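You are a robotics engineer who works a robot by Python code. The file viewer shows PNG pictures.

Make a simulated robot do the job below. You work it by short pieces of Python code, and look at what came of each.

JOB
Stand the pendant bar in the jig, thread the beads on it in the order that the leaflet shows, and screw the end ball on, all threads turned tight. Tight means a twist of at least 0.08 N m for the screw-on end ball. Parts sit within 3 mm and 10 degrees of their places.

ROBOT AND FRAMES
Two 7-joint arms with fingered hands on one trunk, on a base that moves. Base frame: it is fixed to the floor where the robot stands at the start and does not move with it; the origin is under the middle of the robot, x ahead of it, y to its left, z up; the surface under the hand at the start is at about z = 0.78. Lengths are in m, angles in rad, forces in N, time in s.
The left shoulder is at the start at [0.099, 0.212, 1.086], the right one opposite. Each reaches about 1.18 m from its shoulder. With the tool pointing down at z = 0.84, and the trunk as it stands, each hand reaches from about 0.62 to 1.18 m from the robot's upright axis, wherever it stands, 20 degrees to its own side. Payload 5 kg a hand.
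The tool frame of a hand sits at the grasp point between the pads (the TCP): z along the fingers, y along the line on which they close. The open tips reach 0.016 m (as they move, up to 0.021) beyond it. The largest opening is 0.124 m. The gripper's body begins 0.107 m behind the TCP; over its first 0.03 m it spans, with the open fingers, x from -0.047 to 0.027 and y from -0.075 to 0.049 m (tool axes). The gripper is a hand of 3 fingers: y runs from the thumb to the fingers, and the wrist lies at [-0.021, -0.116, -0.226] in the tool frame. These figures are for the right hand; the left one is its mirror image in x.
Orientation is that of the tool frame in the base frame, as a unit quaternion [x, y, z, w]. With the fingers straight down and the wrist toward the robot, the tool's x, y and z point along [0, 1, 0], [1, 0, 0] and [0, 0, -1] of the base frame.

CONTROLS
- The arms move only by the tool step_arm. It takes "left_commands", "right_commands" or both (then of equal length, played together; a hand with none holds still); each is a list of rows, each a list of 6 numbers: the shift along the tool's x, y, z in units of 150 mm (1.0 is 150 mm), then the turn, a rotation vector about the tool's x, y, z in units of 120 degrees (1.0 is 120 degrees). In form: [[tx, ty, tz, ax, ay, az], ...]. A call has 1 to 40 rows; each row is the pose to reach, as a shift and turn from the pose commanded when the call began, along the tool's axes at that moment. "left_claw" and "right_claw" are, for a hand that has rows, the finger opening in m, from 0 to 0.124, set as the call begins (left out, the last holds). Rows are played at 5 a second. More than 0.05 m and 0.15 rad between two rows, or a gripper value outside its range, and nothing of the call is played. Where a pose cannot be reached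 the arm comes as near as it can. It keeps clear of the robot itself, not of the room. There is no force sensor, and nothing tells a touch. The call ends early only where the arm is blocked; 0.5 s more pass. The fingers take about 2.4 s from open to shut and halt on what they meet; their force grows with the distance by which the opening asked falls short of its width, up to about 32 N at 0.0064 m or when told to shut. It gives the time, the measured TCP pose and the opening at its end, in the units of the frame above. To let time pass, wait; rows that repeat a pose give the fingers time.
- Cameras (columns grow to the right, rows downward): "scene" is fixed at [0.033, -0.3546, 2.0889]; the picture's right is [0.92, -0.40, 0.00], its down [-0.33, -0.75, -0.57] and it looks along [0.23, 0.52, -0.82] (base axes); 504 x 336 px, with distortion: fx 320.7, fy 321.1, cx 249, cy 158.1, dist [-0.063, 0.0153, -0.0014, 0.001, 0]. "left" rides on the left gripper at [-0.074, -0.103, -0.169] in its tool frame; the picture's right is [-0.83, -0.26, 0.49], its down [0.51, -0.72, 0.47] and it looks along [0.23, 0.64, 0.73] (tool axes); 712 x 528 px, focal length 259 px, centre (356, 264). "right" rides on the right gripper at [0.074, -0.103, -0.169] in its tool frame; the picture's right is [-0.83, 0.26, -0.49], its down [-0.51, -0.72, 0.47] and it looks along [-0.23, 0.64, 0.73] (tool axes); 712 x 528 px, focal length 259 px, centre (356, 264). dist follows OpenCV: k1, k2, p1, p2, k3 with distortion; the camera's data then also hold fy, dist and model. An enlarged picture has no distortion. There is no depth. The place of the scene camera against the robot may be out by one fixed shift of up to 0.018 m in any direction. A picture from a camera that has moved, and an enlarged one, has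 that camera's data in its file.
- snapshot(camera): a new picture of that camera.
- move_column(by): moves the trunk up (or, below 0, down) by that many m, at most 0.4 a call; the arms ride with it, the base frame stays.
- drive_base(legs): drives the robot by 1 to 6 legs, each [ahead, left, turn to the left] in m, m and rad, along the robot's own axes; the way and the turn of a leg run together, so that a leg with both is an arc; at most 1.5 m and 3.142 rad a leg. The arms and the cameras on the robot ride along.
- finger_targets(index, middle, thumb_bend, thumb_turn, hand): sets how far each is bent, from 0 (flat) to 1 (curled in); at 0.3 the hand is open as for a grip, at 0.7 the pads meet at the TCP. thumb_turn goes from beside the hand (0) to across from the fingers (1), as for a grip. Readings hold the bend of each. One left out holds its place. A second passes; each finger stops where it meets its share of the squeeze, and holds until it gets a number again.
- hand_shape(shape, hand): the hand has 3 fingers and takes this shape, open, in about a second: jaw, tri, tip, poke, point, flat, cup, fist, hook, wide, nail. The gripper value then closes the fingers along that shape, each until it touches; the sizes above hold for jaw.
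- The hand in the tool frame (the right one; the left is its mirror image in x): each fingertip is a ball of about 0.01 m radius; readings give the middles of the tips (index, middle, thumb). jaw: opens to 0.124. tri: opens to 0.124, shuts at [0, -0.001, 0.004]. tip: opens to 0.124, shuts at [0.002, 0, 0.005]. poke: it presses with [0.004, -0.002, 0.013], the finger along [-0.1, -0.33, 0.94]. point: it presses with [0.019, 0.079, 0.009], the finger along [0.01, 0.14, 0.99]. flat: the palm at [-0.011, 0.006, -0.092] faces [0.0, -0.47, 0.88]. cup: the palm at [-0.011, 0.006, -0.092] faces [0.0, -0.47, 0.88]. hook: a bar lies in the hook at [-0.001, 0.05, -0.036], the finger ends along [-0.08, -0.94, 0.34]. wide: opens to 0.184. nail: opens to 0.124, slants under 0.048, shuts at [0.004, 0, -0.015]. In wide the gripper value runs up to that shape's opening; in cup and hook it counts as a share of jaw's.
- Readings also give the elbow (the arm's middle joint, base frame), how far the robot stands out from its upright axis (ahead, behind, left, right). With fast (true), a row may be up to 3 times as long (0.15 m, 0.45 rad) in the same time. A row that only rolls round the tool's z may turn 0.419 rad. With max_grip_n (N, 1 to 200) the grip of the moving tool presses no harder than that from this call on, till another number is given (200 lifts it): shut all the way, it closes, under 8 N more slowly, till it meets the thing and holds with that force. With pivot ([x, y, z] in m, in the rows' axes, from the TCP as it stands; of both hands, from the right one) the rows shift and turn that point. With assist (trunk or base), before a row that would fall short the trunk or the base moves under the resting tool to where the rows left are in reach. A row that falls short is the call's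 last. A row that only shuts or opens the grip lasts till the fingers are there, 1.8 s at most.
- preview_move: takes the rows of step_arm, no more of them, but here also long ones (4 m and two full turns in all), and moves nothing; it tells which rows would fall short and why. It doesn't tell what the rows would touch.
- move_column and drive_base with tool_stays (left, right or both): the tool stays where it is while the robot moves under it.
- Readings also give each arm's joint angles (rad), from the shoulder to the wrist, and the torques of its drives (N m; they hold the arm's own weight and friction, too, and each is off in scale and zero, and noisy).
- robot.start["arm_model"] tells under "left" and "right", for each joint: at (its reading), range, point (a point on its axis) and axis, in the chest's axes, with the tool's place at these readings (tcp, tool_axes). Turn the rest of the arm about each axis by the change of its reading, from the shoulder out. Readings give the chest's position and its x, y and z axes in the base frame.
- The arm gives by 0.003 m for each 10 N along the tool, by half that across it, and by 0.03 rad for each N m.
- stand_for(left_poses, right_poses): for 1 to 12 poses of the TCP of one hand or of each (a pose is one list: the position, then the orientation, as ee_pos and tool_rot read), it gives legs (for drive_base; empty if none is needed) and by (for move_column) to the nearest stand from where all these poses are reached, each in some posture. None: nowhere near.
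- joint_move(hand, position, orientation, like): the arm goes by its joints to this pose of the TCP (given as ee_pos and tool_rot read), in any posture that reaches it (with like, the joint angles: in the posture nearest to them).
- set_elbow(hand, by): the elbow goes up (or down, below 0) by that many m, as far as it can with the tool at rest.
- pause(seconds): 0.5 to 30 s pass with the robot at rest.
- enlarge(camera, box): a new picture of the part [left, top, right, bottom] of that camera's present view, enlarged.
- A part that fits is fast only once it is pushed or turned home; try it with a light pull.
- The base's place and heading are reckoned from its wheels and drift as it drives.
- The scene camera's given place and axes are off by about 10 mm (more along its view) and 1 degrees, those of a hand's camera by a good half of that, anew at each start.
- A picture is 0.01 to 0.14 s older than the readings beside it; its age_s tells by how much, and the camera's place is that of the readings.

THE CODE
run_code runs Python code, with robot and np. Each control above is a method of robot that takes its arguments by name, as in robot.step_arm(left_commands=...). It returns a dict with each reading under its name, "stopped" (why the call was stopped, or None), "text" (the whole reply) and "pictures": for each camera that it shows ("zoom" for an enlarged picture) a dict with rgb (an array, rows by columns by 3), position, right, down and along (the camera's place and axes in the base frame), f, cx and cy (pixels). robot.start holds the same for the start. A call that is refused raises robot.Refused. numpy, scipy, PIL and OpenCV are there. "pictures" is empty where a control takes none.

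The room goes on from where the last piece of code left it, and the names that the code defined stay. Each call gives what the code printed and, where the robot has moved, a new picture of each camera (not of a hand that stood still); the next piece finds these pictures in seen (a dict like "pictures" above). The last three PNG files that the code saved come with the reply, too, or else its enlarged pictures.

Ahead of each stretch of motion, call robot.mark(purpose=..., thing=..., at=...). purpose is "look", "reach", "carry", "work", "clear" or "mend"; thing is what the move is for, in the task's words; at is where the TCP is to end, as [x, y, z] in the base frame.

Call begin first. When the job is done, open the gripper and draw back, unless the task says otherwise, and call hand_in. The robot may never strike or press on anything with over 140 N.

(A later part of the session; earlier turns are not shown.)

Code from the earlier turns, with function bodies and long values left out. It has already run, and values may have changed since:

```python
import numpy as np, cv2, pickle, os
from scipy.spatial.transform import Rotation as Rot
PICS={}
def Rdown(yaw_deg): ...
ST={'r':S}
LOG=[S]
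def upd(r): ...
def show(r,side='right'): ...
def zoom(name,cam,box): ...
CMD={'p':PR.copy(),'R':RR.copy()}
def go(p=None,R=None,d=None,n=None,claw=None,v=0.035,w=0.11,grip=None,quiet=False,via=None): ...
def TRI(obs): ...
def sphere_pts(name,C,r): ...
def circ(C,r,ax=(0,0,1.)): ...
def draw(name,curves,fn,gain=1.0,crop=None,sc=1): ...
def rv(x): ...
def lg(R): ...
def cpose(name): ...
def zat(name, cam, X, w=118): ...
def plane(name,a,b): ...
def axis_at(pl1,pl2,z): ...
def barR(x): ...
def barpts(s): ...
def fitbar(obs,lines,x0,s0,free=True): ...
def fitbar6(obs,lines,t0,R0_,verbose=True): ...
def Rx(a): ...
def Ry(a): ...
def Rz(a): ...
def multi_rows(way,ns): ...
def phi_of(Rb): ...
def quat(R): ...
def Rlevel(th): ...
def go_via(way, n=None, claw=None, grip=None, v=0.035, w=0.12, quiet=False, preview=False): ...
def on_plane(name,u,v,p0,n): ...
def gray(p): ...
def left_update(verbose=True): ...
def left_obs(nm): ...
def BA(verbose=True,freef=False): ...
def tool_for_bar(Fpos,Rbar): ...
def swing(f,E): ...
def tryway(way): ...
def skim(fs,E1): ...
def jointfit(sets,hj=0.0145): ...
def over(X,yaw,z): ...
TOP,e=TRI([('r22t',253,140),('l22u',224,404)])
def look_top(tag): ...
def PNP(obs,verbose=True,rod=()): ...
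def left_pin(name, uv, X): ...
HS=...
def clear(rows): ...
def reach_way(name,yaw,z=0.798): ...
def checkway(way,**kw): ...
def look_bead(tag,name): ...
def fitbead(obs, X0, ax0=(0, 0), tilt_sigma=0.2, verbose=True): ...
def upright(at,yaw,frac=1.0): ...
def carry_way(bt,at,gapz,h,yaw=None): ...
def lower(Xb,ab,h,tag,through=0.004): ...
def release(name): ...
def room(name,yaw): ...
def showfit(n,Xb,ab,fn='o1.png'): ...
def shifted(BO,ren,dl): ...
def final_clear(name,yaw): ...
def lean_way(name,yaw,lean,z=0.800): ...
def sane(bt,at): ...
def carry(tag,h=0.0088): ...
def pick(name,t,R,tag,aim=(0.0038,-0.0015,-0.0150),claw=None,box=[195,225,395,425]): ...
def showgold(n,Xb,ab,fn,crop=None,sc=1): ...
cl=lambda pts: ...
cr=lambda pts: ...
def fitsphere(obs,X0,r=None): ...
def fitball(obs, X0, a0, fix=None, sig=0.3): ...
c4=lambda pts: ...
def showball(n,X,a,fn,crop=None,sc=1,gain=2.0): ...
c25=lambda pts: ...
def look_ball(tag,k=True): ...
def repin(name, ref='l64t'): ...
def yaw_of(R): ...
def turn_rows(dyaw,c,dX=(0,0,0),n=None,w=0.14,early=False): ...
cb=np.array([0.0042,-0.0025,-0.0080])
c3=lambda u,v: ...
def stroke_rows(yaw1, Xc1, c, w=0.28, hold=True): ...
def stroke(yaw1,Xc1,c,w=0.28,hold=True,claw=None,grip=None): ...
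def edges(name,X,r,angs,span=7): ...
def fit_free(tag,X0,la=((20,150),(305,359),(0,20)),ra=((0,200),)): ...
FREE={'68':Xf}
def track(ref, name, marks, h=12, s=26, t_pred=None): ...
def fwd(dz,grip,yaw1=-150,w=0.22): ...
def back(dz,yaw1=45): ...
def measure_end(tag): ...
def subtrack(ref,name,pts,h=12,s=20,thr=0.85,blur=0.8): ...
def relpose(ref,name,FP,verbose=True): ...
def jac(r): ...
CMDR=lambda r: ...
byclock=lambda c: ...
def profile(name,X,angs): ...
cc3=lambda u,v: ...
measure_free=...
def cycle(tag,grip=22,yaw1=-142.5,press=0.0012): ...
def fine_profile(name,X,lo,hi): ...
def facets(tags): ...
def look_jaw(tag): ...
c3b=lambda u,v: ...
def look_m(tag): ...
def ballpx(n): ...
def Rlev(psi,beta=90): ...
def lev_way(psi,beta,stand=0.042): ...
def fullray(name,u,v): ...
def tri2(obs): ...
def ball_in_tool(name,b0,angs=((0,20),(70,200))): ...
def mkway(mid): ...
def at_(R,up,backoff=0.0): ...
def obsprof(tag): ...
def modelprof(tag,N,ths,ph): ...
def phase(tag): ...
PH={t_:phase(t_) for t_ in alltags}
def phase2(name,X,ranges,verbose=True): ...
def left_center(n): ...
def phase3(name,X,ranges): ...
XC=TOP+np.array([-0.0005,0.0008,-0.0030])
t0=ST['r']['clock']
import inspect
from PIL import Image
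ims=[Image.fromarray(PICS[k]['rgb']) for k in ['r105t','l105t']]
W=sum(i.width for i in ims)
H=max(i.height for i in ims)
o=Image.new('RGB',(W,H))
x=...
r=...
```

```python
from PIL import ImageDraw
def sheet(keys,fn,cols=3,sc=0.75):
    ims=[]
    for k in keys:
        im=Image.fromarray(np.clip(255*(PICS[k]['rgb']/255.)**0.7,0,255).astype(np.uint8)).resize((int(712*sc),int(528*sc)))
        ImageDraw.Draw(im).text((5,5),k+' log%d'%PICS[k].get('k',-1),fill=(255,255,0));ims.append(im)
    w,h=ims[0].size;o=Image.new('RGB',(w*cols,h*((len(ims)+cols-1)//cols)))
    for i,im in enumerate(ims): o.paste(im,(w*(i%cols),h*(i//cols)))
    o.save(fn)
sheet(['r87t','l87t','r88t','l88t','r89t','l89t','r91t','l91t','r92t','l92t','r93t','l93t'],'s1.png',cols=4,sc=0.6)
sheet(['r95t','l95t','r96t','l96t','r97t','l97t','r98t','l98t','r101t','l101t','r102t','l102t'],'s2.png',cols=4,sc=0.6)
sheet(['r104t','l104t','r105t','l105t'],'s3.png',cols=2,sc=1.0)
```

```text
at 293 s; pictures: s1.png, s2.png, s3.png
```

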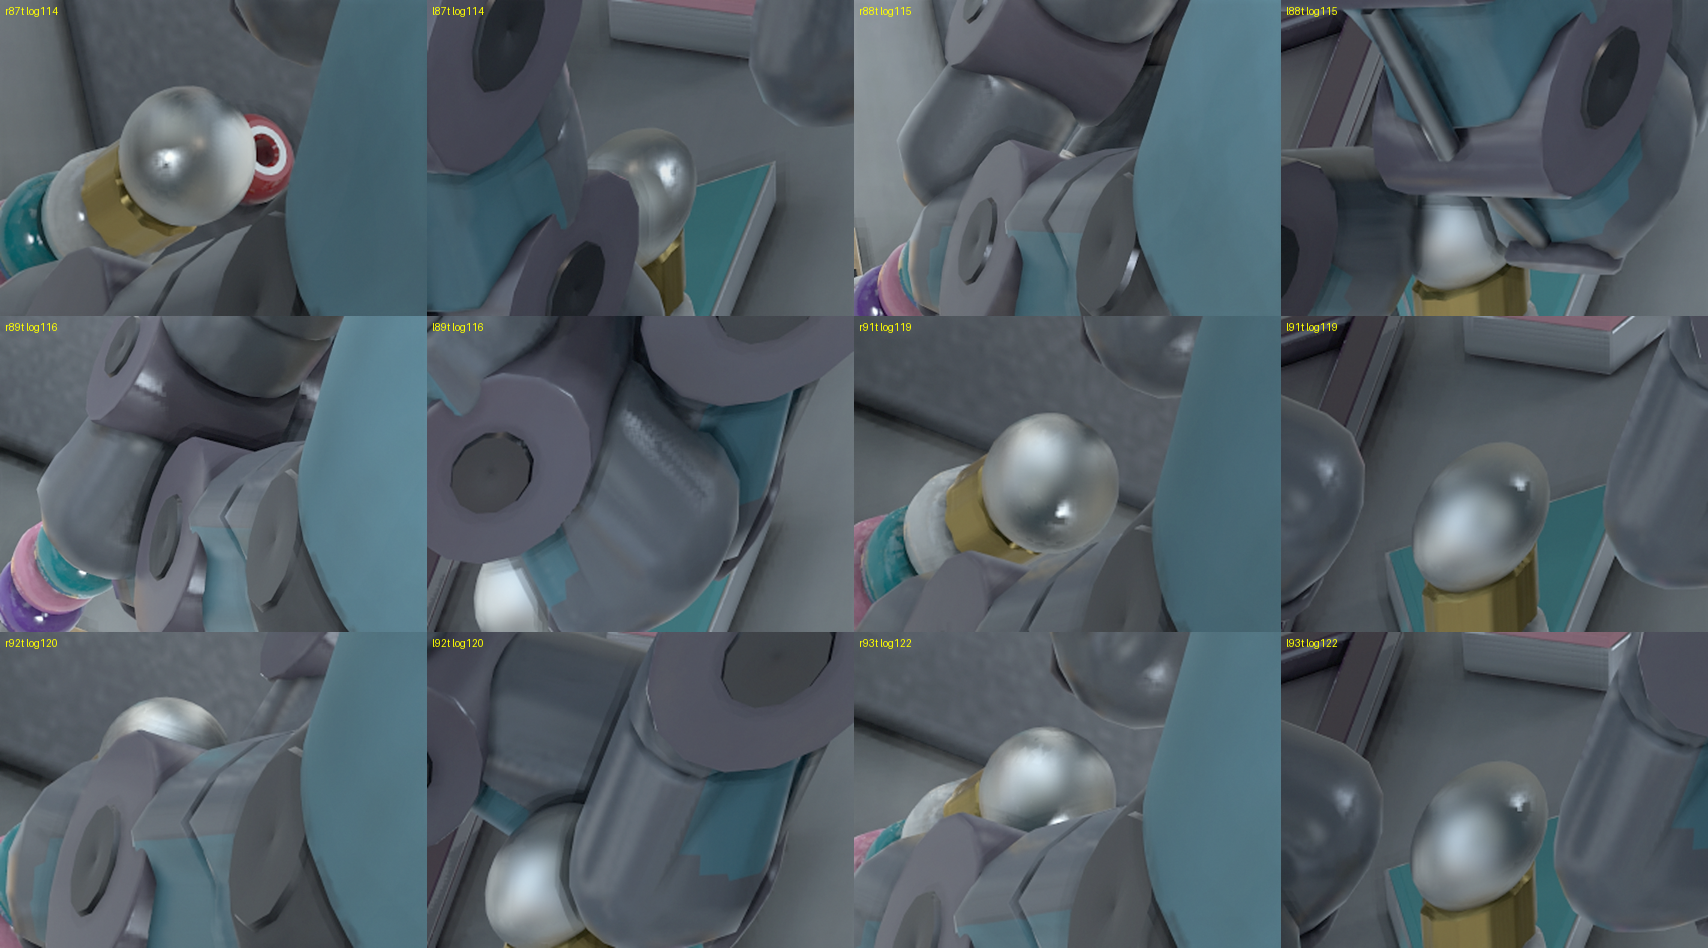

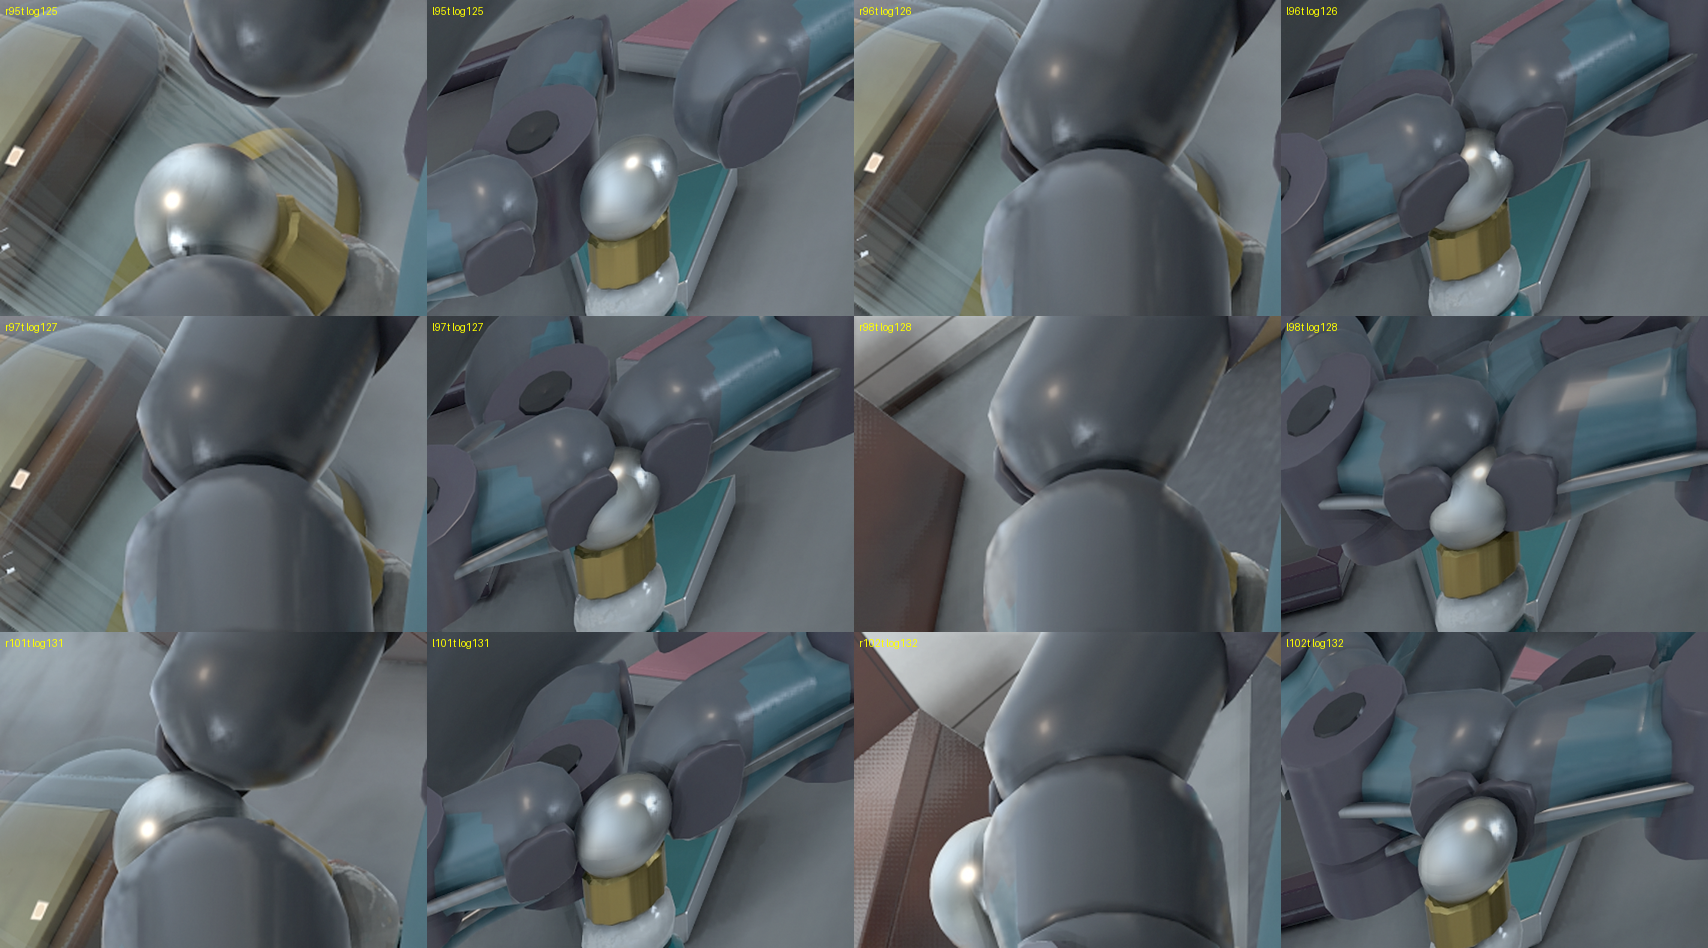

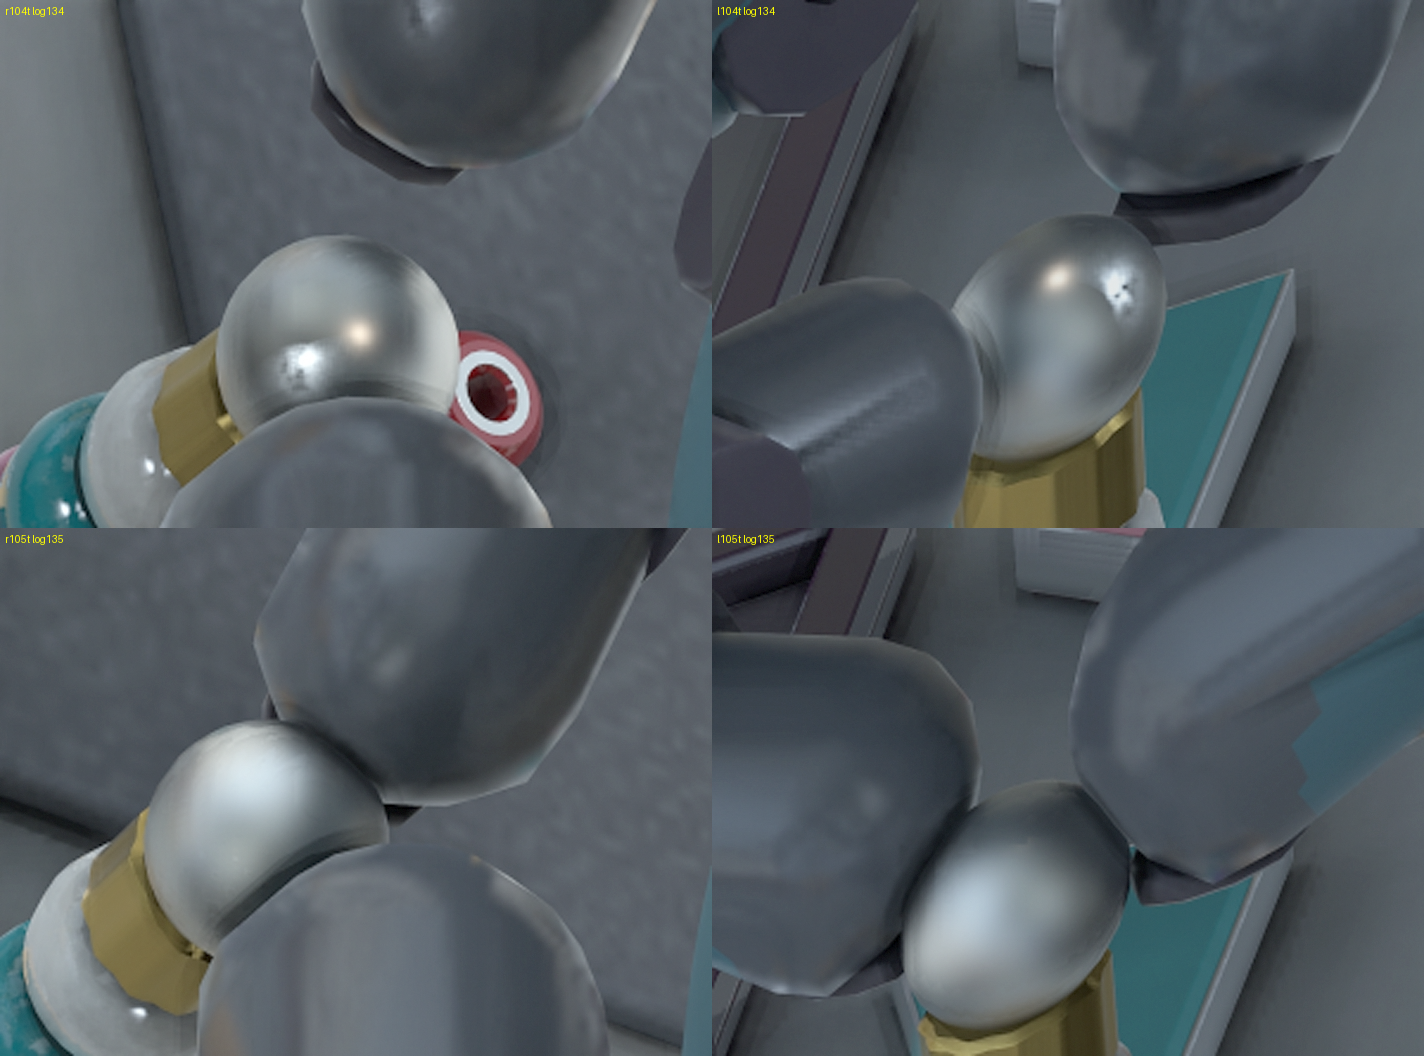

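```python
sheet(['l89s','l90s','l93s','r93k','r91k','r88k'],'s1.png',cols=3,sc=0.85)
sheet(['l88t','l91t','l92t','l93t'],'s2.png',cols=2,sc=1.0)
for i in range(112,123):
    r=LOG[i];R=Rot.from_quat(r['right_tool_rot']).as_matrix();p=np.array(r['right_ee_pos'])
    yaw=np.degrees(np.arctan2(R[1,1],R[0,1]))
    print(i,r['right_shape'],'yaw %.1f'%yaw,'free ball in tool',(R.T@(TOP+[0,0,-0.001]-p)*1000).round(1),r['text'][:0])
```

```text
112 nail yaw 45.0 free ball in tool [ 4.9 -3.1 -7.9] 
113 jaw yaw 44.7 free ball in tool [ 5.3 -3.2 -8. ] 
114 jaw yaw 44.7 free ball in tool [-6.6 -0.3  4.7] 
115 jaw yaw 45.0 free ball in tool [-5.8 -0.6  5.5] 
116 jaw yaw -22.7 free ball in tool [-7.9  1.9  7.3] 
117 jaw yaw -22.8 free ball in tool [-2.4  5.8 27. ] 
118 fingers yaw -22.8 free ball in tool [-2.4  6.  27.1] 
119 fingers yaw -22.8 free ball in tool [-8.  -1.2  4.3] 
120 fingers yaw -22.6 free ball in tool [-7.6  1.   4.7] 
121 tri yaw -22.7 free ball in tool [-7.3 -0.3  4.6] 
122 tri yaw -22.7 free ball in tool [-7.3 -0.4  4.5]
at 293 s; pictures: s1.png, s2.png
```

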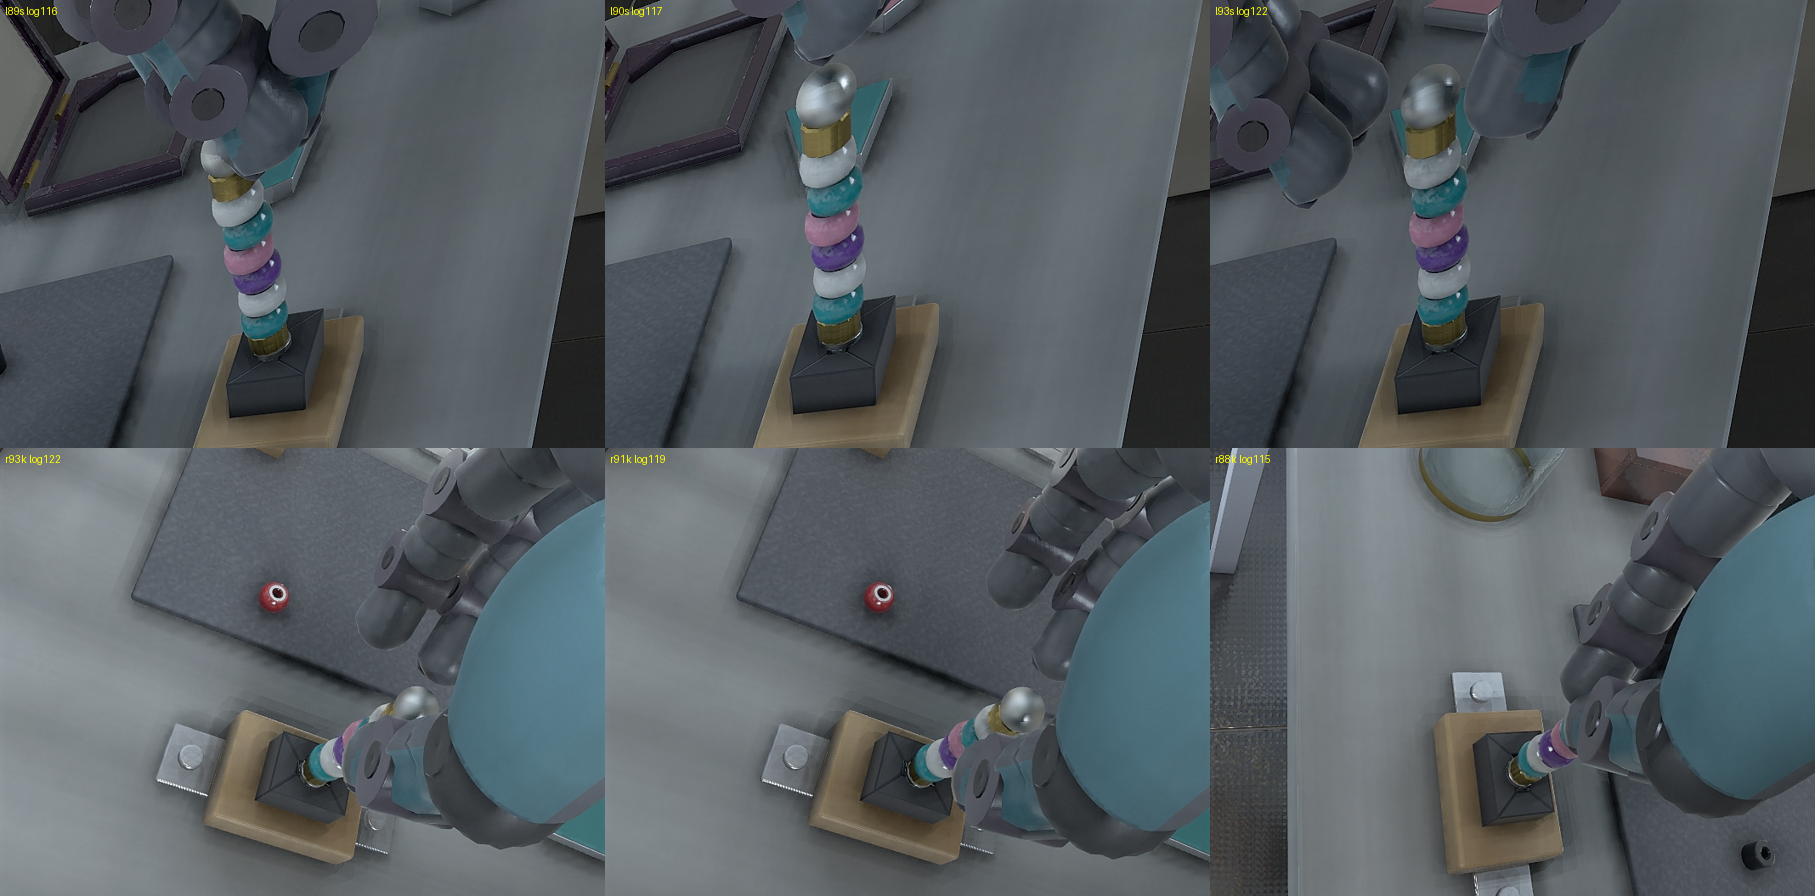

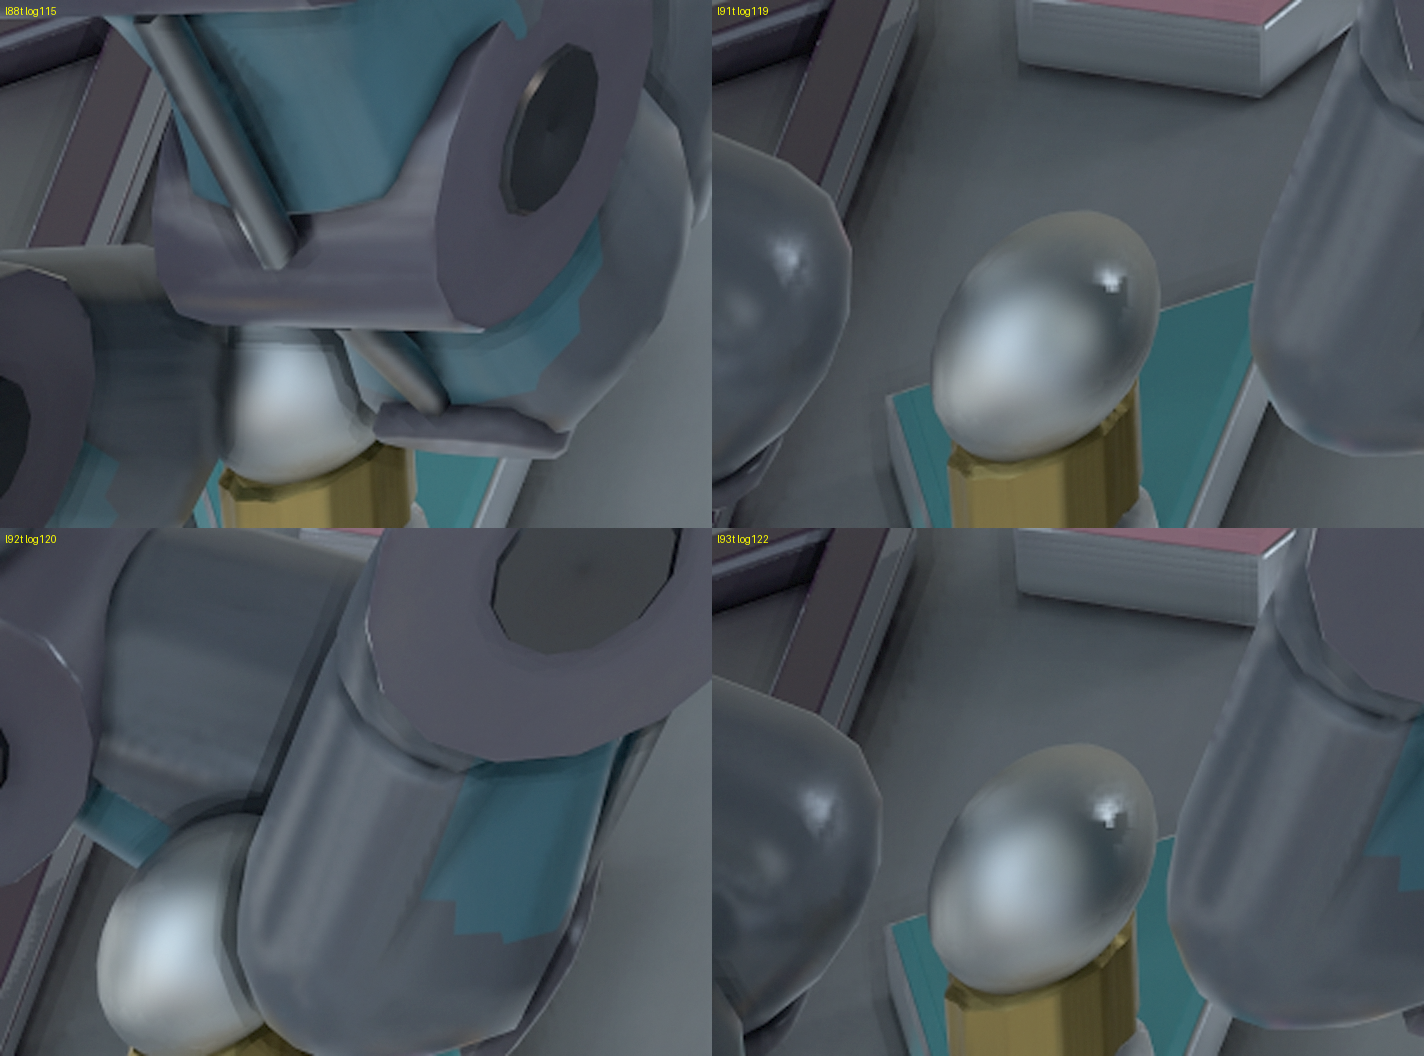

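```python
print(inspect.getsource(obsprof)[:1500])
r=back(-0.0020)
measure_free('106')
print('phase',phase('106'),PH)
sheet(['r104t','l104t','r106t','l106t'],'s3.png',cols=2,sc=1.0)
```

```text
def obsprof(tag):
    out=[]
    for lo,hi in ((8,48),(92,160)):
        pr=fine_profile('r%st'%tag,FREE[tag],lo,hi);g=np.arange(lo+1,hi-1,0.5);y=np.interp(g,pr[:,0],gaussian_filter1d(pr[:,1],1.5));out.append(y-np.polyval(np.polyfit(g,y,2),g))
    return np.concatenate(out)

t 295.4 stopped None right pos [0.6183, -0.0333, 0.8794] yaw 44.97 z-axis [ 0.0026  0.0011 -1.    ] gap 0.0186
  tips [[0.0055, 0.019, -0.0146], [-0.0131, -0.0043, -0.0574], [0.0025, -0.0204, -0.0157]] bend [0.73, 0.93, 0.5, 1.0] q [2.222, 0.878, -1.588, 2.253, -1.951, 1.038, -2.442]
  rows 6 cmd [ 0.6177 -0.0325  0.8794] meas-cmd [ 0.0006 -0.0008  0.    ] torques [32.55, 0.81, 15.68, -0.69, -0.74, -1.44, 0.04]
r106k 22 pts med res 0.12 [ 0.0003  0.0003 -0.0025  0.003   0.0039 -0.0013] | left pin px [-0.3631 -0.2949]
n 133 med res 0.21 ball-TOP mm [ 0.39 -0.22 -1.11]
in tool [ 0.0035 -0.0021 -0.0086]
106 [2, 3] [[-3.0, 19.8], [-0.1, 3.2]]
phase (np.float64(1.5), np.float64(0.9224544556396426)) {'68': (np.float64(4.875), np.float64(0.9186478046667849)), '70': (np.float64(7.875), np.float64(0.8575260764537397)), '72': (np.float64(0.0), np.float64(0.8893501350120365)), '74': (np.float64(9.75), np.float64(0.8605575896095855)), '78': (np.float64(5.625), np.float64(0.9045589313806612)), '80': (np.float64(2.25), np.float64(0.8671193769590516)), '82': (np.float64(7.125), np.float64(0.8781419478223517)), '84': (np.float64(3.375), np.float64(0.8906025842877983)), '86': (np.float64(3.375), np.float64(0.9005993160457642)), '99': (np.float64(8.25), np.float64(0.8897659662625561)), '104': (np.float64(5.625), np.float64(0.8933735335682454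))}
at 295 s; pictures: scene, right, s3.png
```

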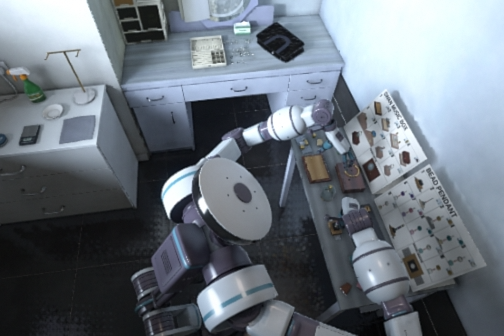

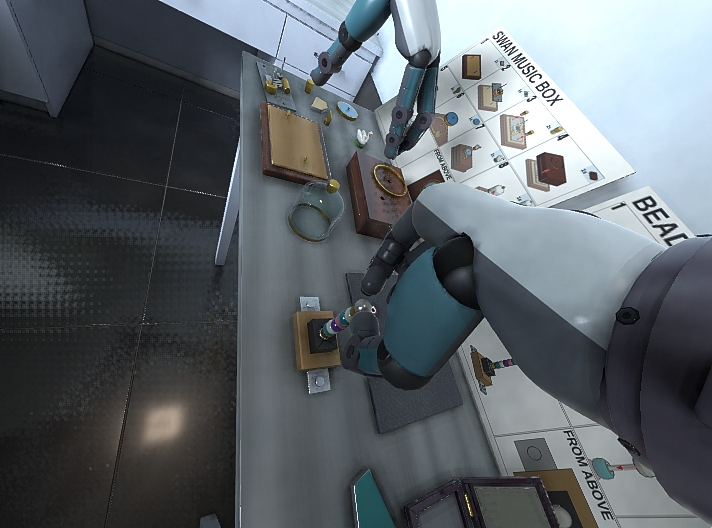

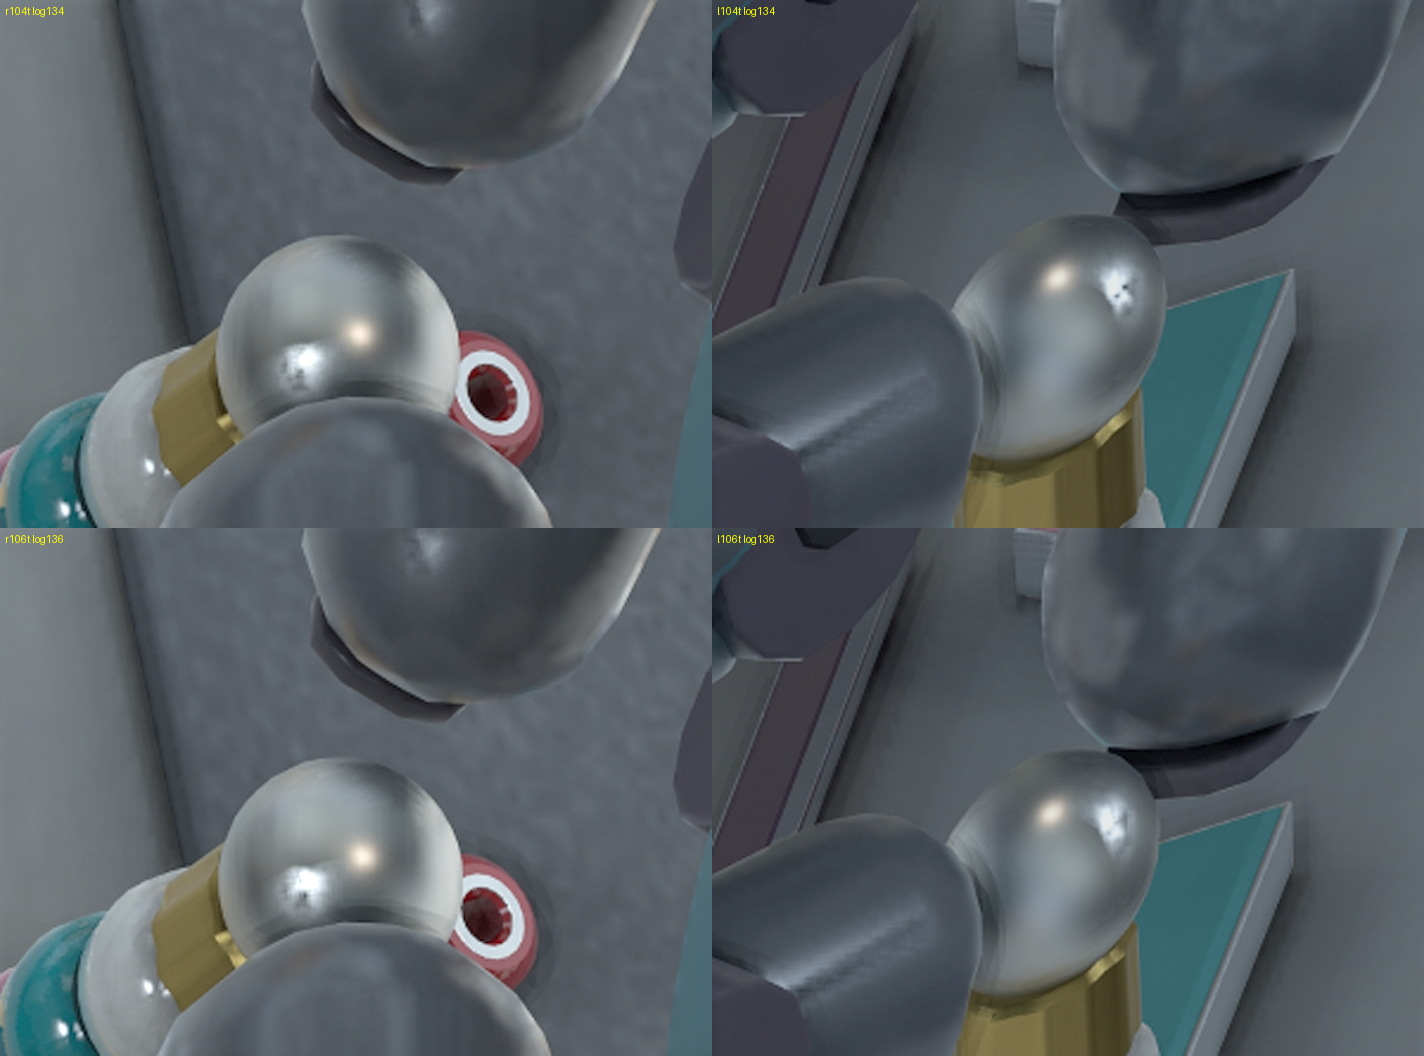

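```python
PH['106']=phase('106')
for k,v in FREE.items(): print(k,((v-TOP)*1000).round(2),PH.get(k))
print(HS.shape, HS.round(4)[:40])
```

```text
68 [ 0.09 -0.57  0.73] (np.float64(4.875), np.float64(0.9186478046667849))
70 [ 0.23 -0.24  0.38] (np.float64(7.875), np.float64(0.8575260764537397))
72 [ 0.23 -0.17  0.16] (np.float64(0.0), np.float64(0.8893501350120365))
74 [ 0.14 -0.39  0.14] (np.float64(9.75), np.float64(0.8605575896095855))
77 [ 0.15 -0.14 -0.19] None
78 [ 0.04 -0.19 -0.31] (np.float64(5.625), np.float64(0.9045589313806612))
80 [ 0.15 -0.51 -0.51] (np.float64(2.25), np.float64(0.8671193769590516))
82 [ 0.05 -0.37 -0.86] (np.float64(7.125), np.float64(0.8781419478223517))
84 [ 0.21 -0.27 -0.92] (np.float64(3.375), np.float64(0.8906025842877983))
86 [ 0.35 -0.22 -1.09] (np.float64(3.375), np.float64(0.9005993160457642))
99 [ 0.24 -0.41 -0.95] (np.float64(8.25), np.float64(0.8897659662625561))
104 [ 0.1  -0.23 -0.97] (np.float64(5.625), np.float64(0.8933735335682454))
106 [ 0.39 -0.22 -1.11] (np.float64(1.5), np.float64(0.9224544556396426))
(54, 4) [[ 0.003  -0.023  -0.017   0.012 ]
 [ 0.003  -0.0278 -0.02    0.013 ]
 [ 0.003  -0.0326 -0.023   0.014 ]
 [ 0.003  -0.0374 -0.026   0.015 ]
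 [ 0.003  -0.0422 -0.029   0.016 ]
 [ 0.003  -0.047  -0.032   0.017 ]
 [ 0.003  -0.047  -0.032   0.017 ]
 [ 0.0024 -0.0496 -0.0406  0.0184]
 [ 0.0018 -0.0522 -0.0492  0.0198]
 [ 0.0012 -0.0548 -0.0578  0.0212]
 [ 0.0006 -0.0574 -0.0664  0.0226]
 [ 0.     -0.06   -0.075   0.024 ]
 [ 0.     -0.06   -0.075   0.024 ]
 [ 0.     -0.0596 -0.085   0.0248]
 [ 0.     -0.0592 -0.095   0.0256]
 [ 0.     -0.0588 -0.105   0.0264]
 [ 0.     -0.0584 -0.115   0.0272]
 [ 0.     -0.058  -0.125   0.028 ]
 [ 0.005   0.022  -0.014   0.011 ]
 [ 0.0054  0.0262 -0.016   0.0116]
 [ 0.0058  0.0304 -0.018   0.0122]
 [ 0.0062  0.0346 -0.02    0.0128]
 [ 0.0066  0.0388 -0.022   0.0134]
 [ 0.007   0.043  -0.024   0.014 ]
 [ 0.007   0.043  -0.024   0.014 ]
 [ 0.008   0.0464 -0.0282  0.0146]
 [ 0.009   0.0498 -0.0324  0.0152]
 [ 0.01    0.0532 -0.0366  0.0158]
 [ 0.011   0.0566 -0.0408  0.0164]
 [ 0.012   0.06   -0.045   0.017 ]
 [ 0.012   0.06   -0.045   0.017 ]
 [ 0.012   0.055  -0.058   0.0176]
 [ 0.012   0.05   -0.071   0.0182]
 [ 0.012   0.045  -0.084   0.0188]
 [ 0.012   0.04   -0.097   0.0194]
 [ 0.012   0.035  -0.11    0.02  ]
 [-0.013  -0.005  -0.058   0.011 ]
 [-0.0134 -0.0016 -0.0544  0.0116]
 [-0.0138  0.0018 -0.0508  0.0122]
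 [-0.0142  0.0052 -0.0472  0.0128]]
at 295 s; pictures: none, as the robot has not moved
```

```python
c3=np.array([-0.0037,0.0012,0.0049])
ball_now=np.array([0.0039,-0.0018,-0.0084])
R45=Rdown(45)
p3=CMD['p']+R45@(ball_now-c3)
robot.mark(purpose='work',thing='screw the end ball tight (three-pad grip)',at=[float(x) for x in p3])
r=upd(robot.finger_targets(index=0.59,middle=0.59,thumb_bend=0.59,thumb_turn=1.0,hand='right'));show(r)
r=go(p=p3,R=R45,n=3,grip=32)
print(r['right_shape'],r['right_joint torques'])
look_ball('107');zoom('l107s','left',[460,20,600,140]);zoom('r107w','right',[325,255,425,345])
Rm=Rot.from_quat(r['right_tool_rot']).as_matrix()
print('free ball in tool (kin)',(Rm.T@(FREE['106']-np.array(r['right_ee_pos']))*1000).round(1))
r0=LOG[136];print('same at 106',(Rot.from_quat(r0['right_tool_rot']).as_matrix().T@(FREE['106']-np.array(r0['right_ee_pos']))*1000).round(1))
sheet(['r107t','l107t','r107w','l107s'],'s3.png',cols=2,sc=1.0)
```

```text
t 296.7 stopped None right pos [0.6172, -0.0333, 0.8817] yaw 44.97 z-axis [-0.0006  0.0089 -1.    ] gap 0.0144
  tips [[0.0078, 0.0108, -0.01], [-0.014, -0.0009, -0.0443], [0.0113, -0.0181, -0.0057]] bend [0.74, 0.87, 0.56, 1.0] q [2.222, 0.88, -1.585, 2.251, -1.948, 1.037, -2.44]
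t 298.1 stopped None right pos [0.6093, -0.0292, 0.8944] yaw 44.97 z-axis [ 0.0012  0.0082 -1.    ] gap 0.0353
  tips [[0.0087, 0.0222, 0.0013], [-0.0143, 0.0119, -0.0162], [-0.0001, -0.0279, 0.0035]] bend [0.64, 0.75, 0.59, 1.0] q [2.238, 0.876, -1.569, 2.269, -1.93, 1.058, -2.424]
  cmd [ 0.6102 -0.0292  0.8927] meas-cmd [-0.0009  0.      0.0017]
fingers [32.27, 0.0, 15.02, -1.13, -0.69, -1.48, -0.04]
free ball in tool (kin) [-5.5  1.   6.1]
same at 106 [ 3.8 -2.4 -8.9]
at 298 s; pictures: scene, right, s3.png
```

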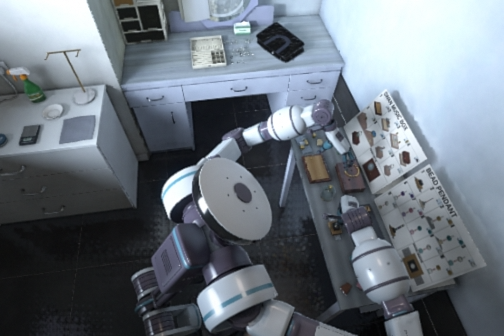

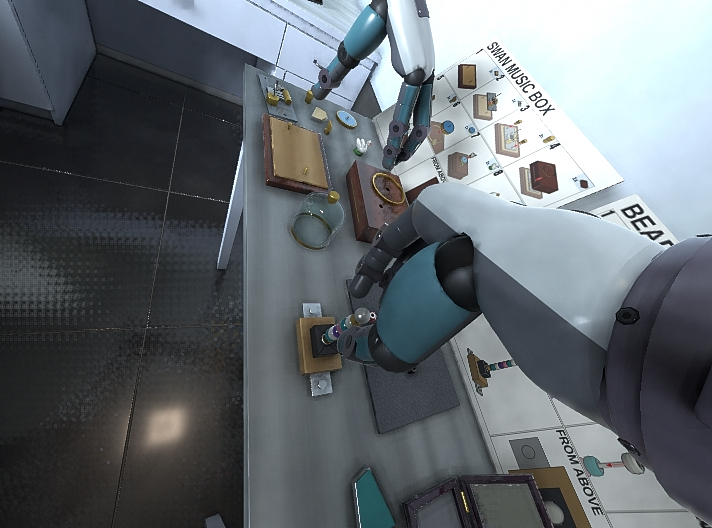

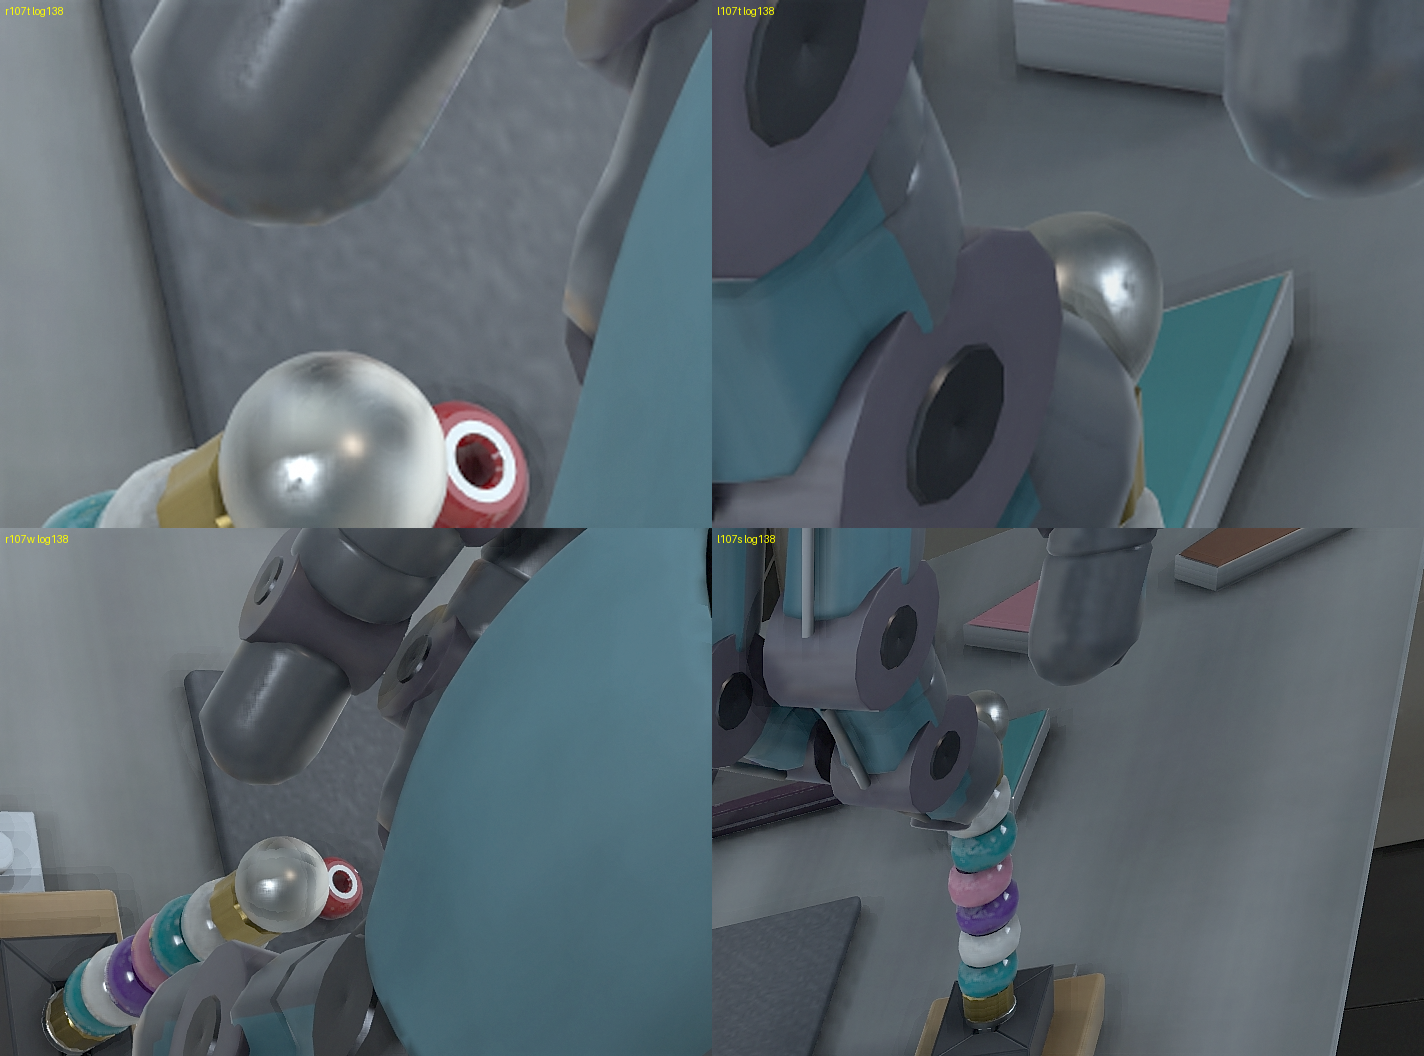

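```python
s=robot.snapshot(camera='right')
print({k:v for k,v in s.items() if k.startswith('right') or k=='clock'})
ST['r']=s if 'right_ee_pos' in s else ST['r']
look_ball('108');zoom('l108s','left',[460,20,600,140]);zoom('r108w','right',[325,255,425,345]);zoom('r108b','right',[339,295,389,332])
sheet(['r108b','l108t','r108w','l108s'],'s3.png',cols=2,sc=1.0)
```

```text
{}
at 298 s; pictures: s3.png
```

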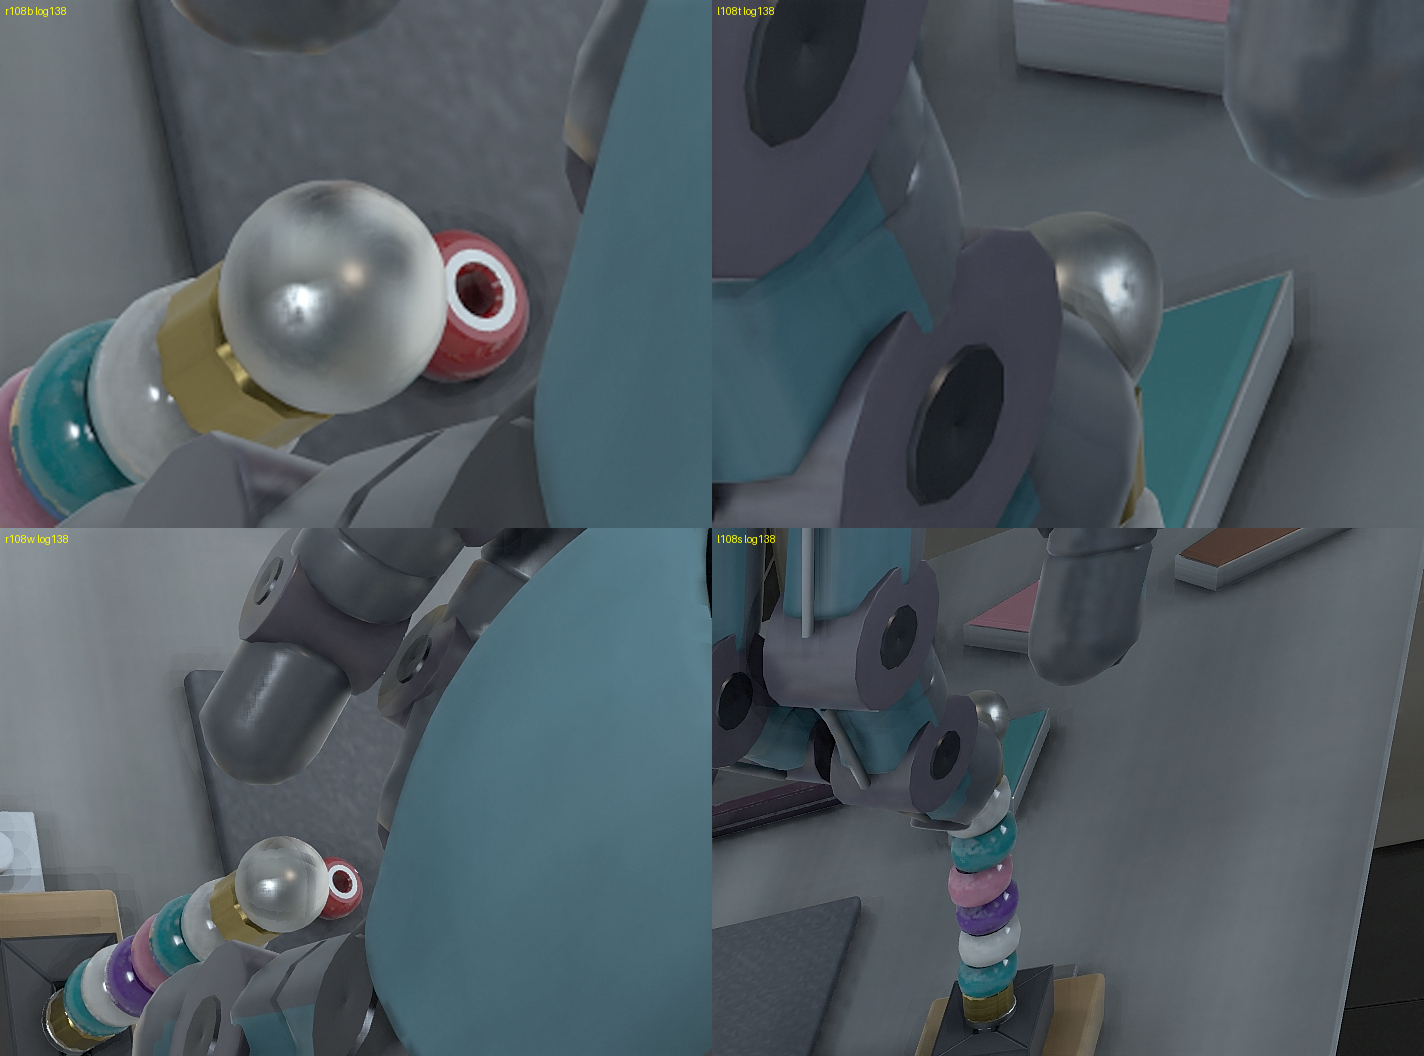

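```python
def ballk(r):
    Rm=Rot.from_quat(r['right_tool_rot']).as_matrix()
    return (Rm.T@(FREE['106']-np.array(r['right_ee_pos']))*1000+[0.1,0.4,0.4]).round(1)
d=np.array([-0.0017,0.0002,0.0015])
p3=CMD['p']+R45@d
robot.mark(purpose='work',thing='screw the end ball tight (three-pad grip)',at=[float(x) for x in p3])
r=go(p=p3,R=R45,n=3)
print('ball in tool',ballk(r),r['right_joint torques'])
zoom('r109b','right',[339,295,389,332]);zoom('r109w','right',[325,255,425,345]);zoom('l109t','left',[485,42,535,79]);zoom('l109s','left',[460,20,600,140])
sheet(['r109b','l109t','r109w','l109s'],'s3.png',cols=2,sc=1.0)
```

```text
t 299.2 stopped None right pos [0.6126, -0.0307, 0.8911] yaw 44.97 z-axis [-0.0006  0.0089 -1.    ] gap 0.0403
  tips [[0.0085, 0.0276, 0.0048], [-0.0141, 0.0248, 0.003], [-0.0001, -0.0279, 0.0035]] bend [0.59, 0.63, 0.6, 1.0] q [2.234, 0.88, -1.569, 2.267, -1.932, 1.054, -2.429]
  cmd [ 0.6116 -0.0303  0.8912] meas-cmd [ 0.001  -0.0004 -0.0001]
ball in tool [-2.   0.1  3.2] [32.57, 0.16, 15.0, -0.54, -0.81, -1.42, 0.05]
at 299 s; pictures: scene, right, s3.png
```

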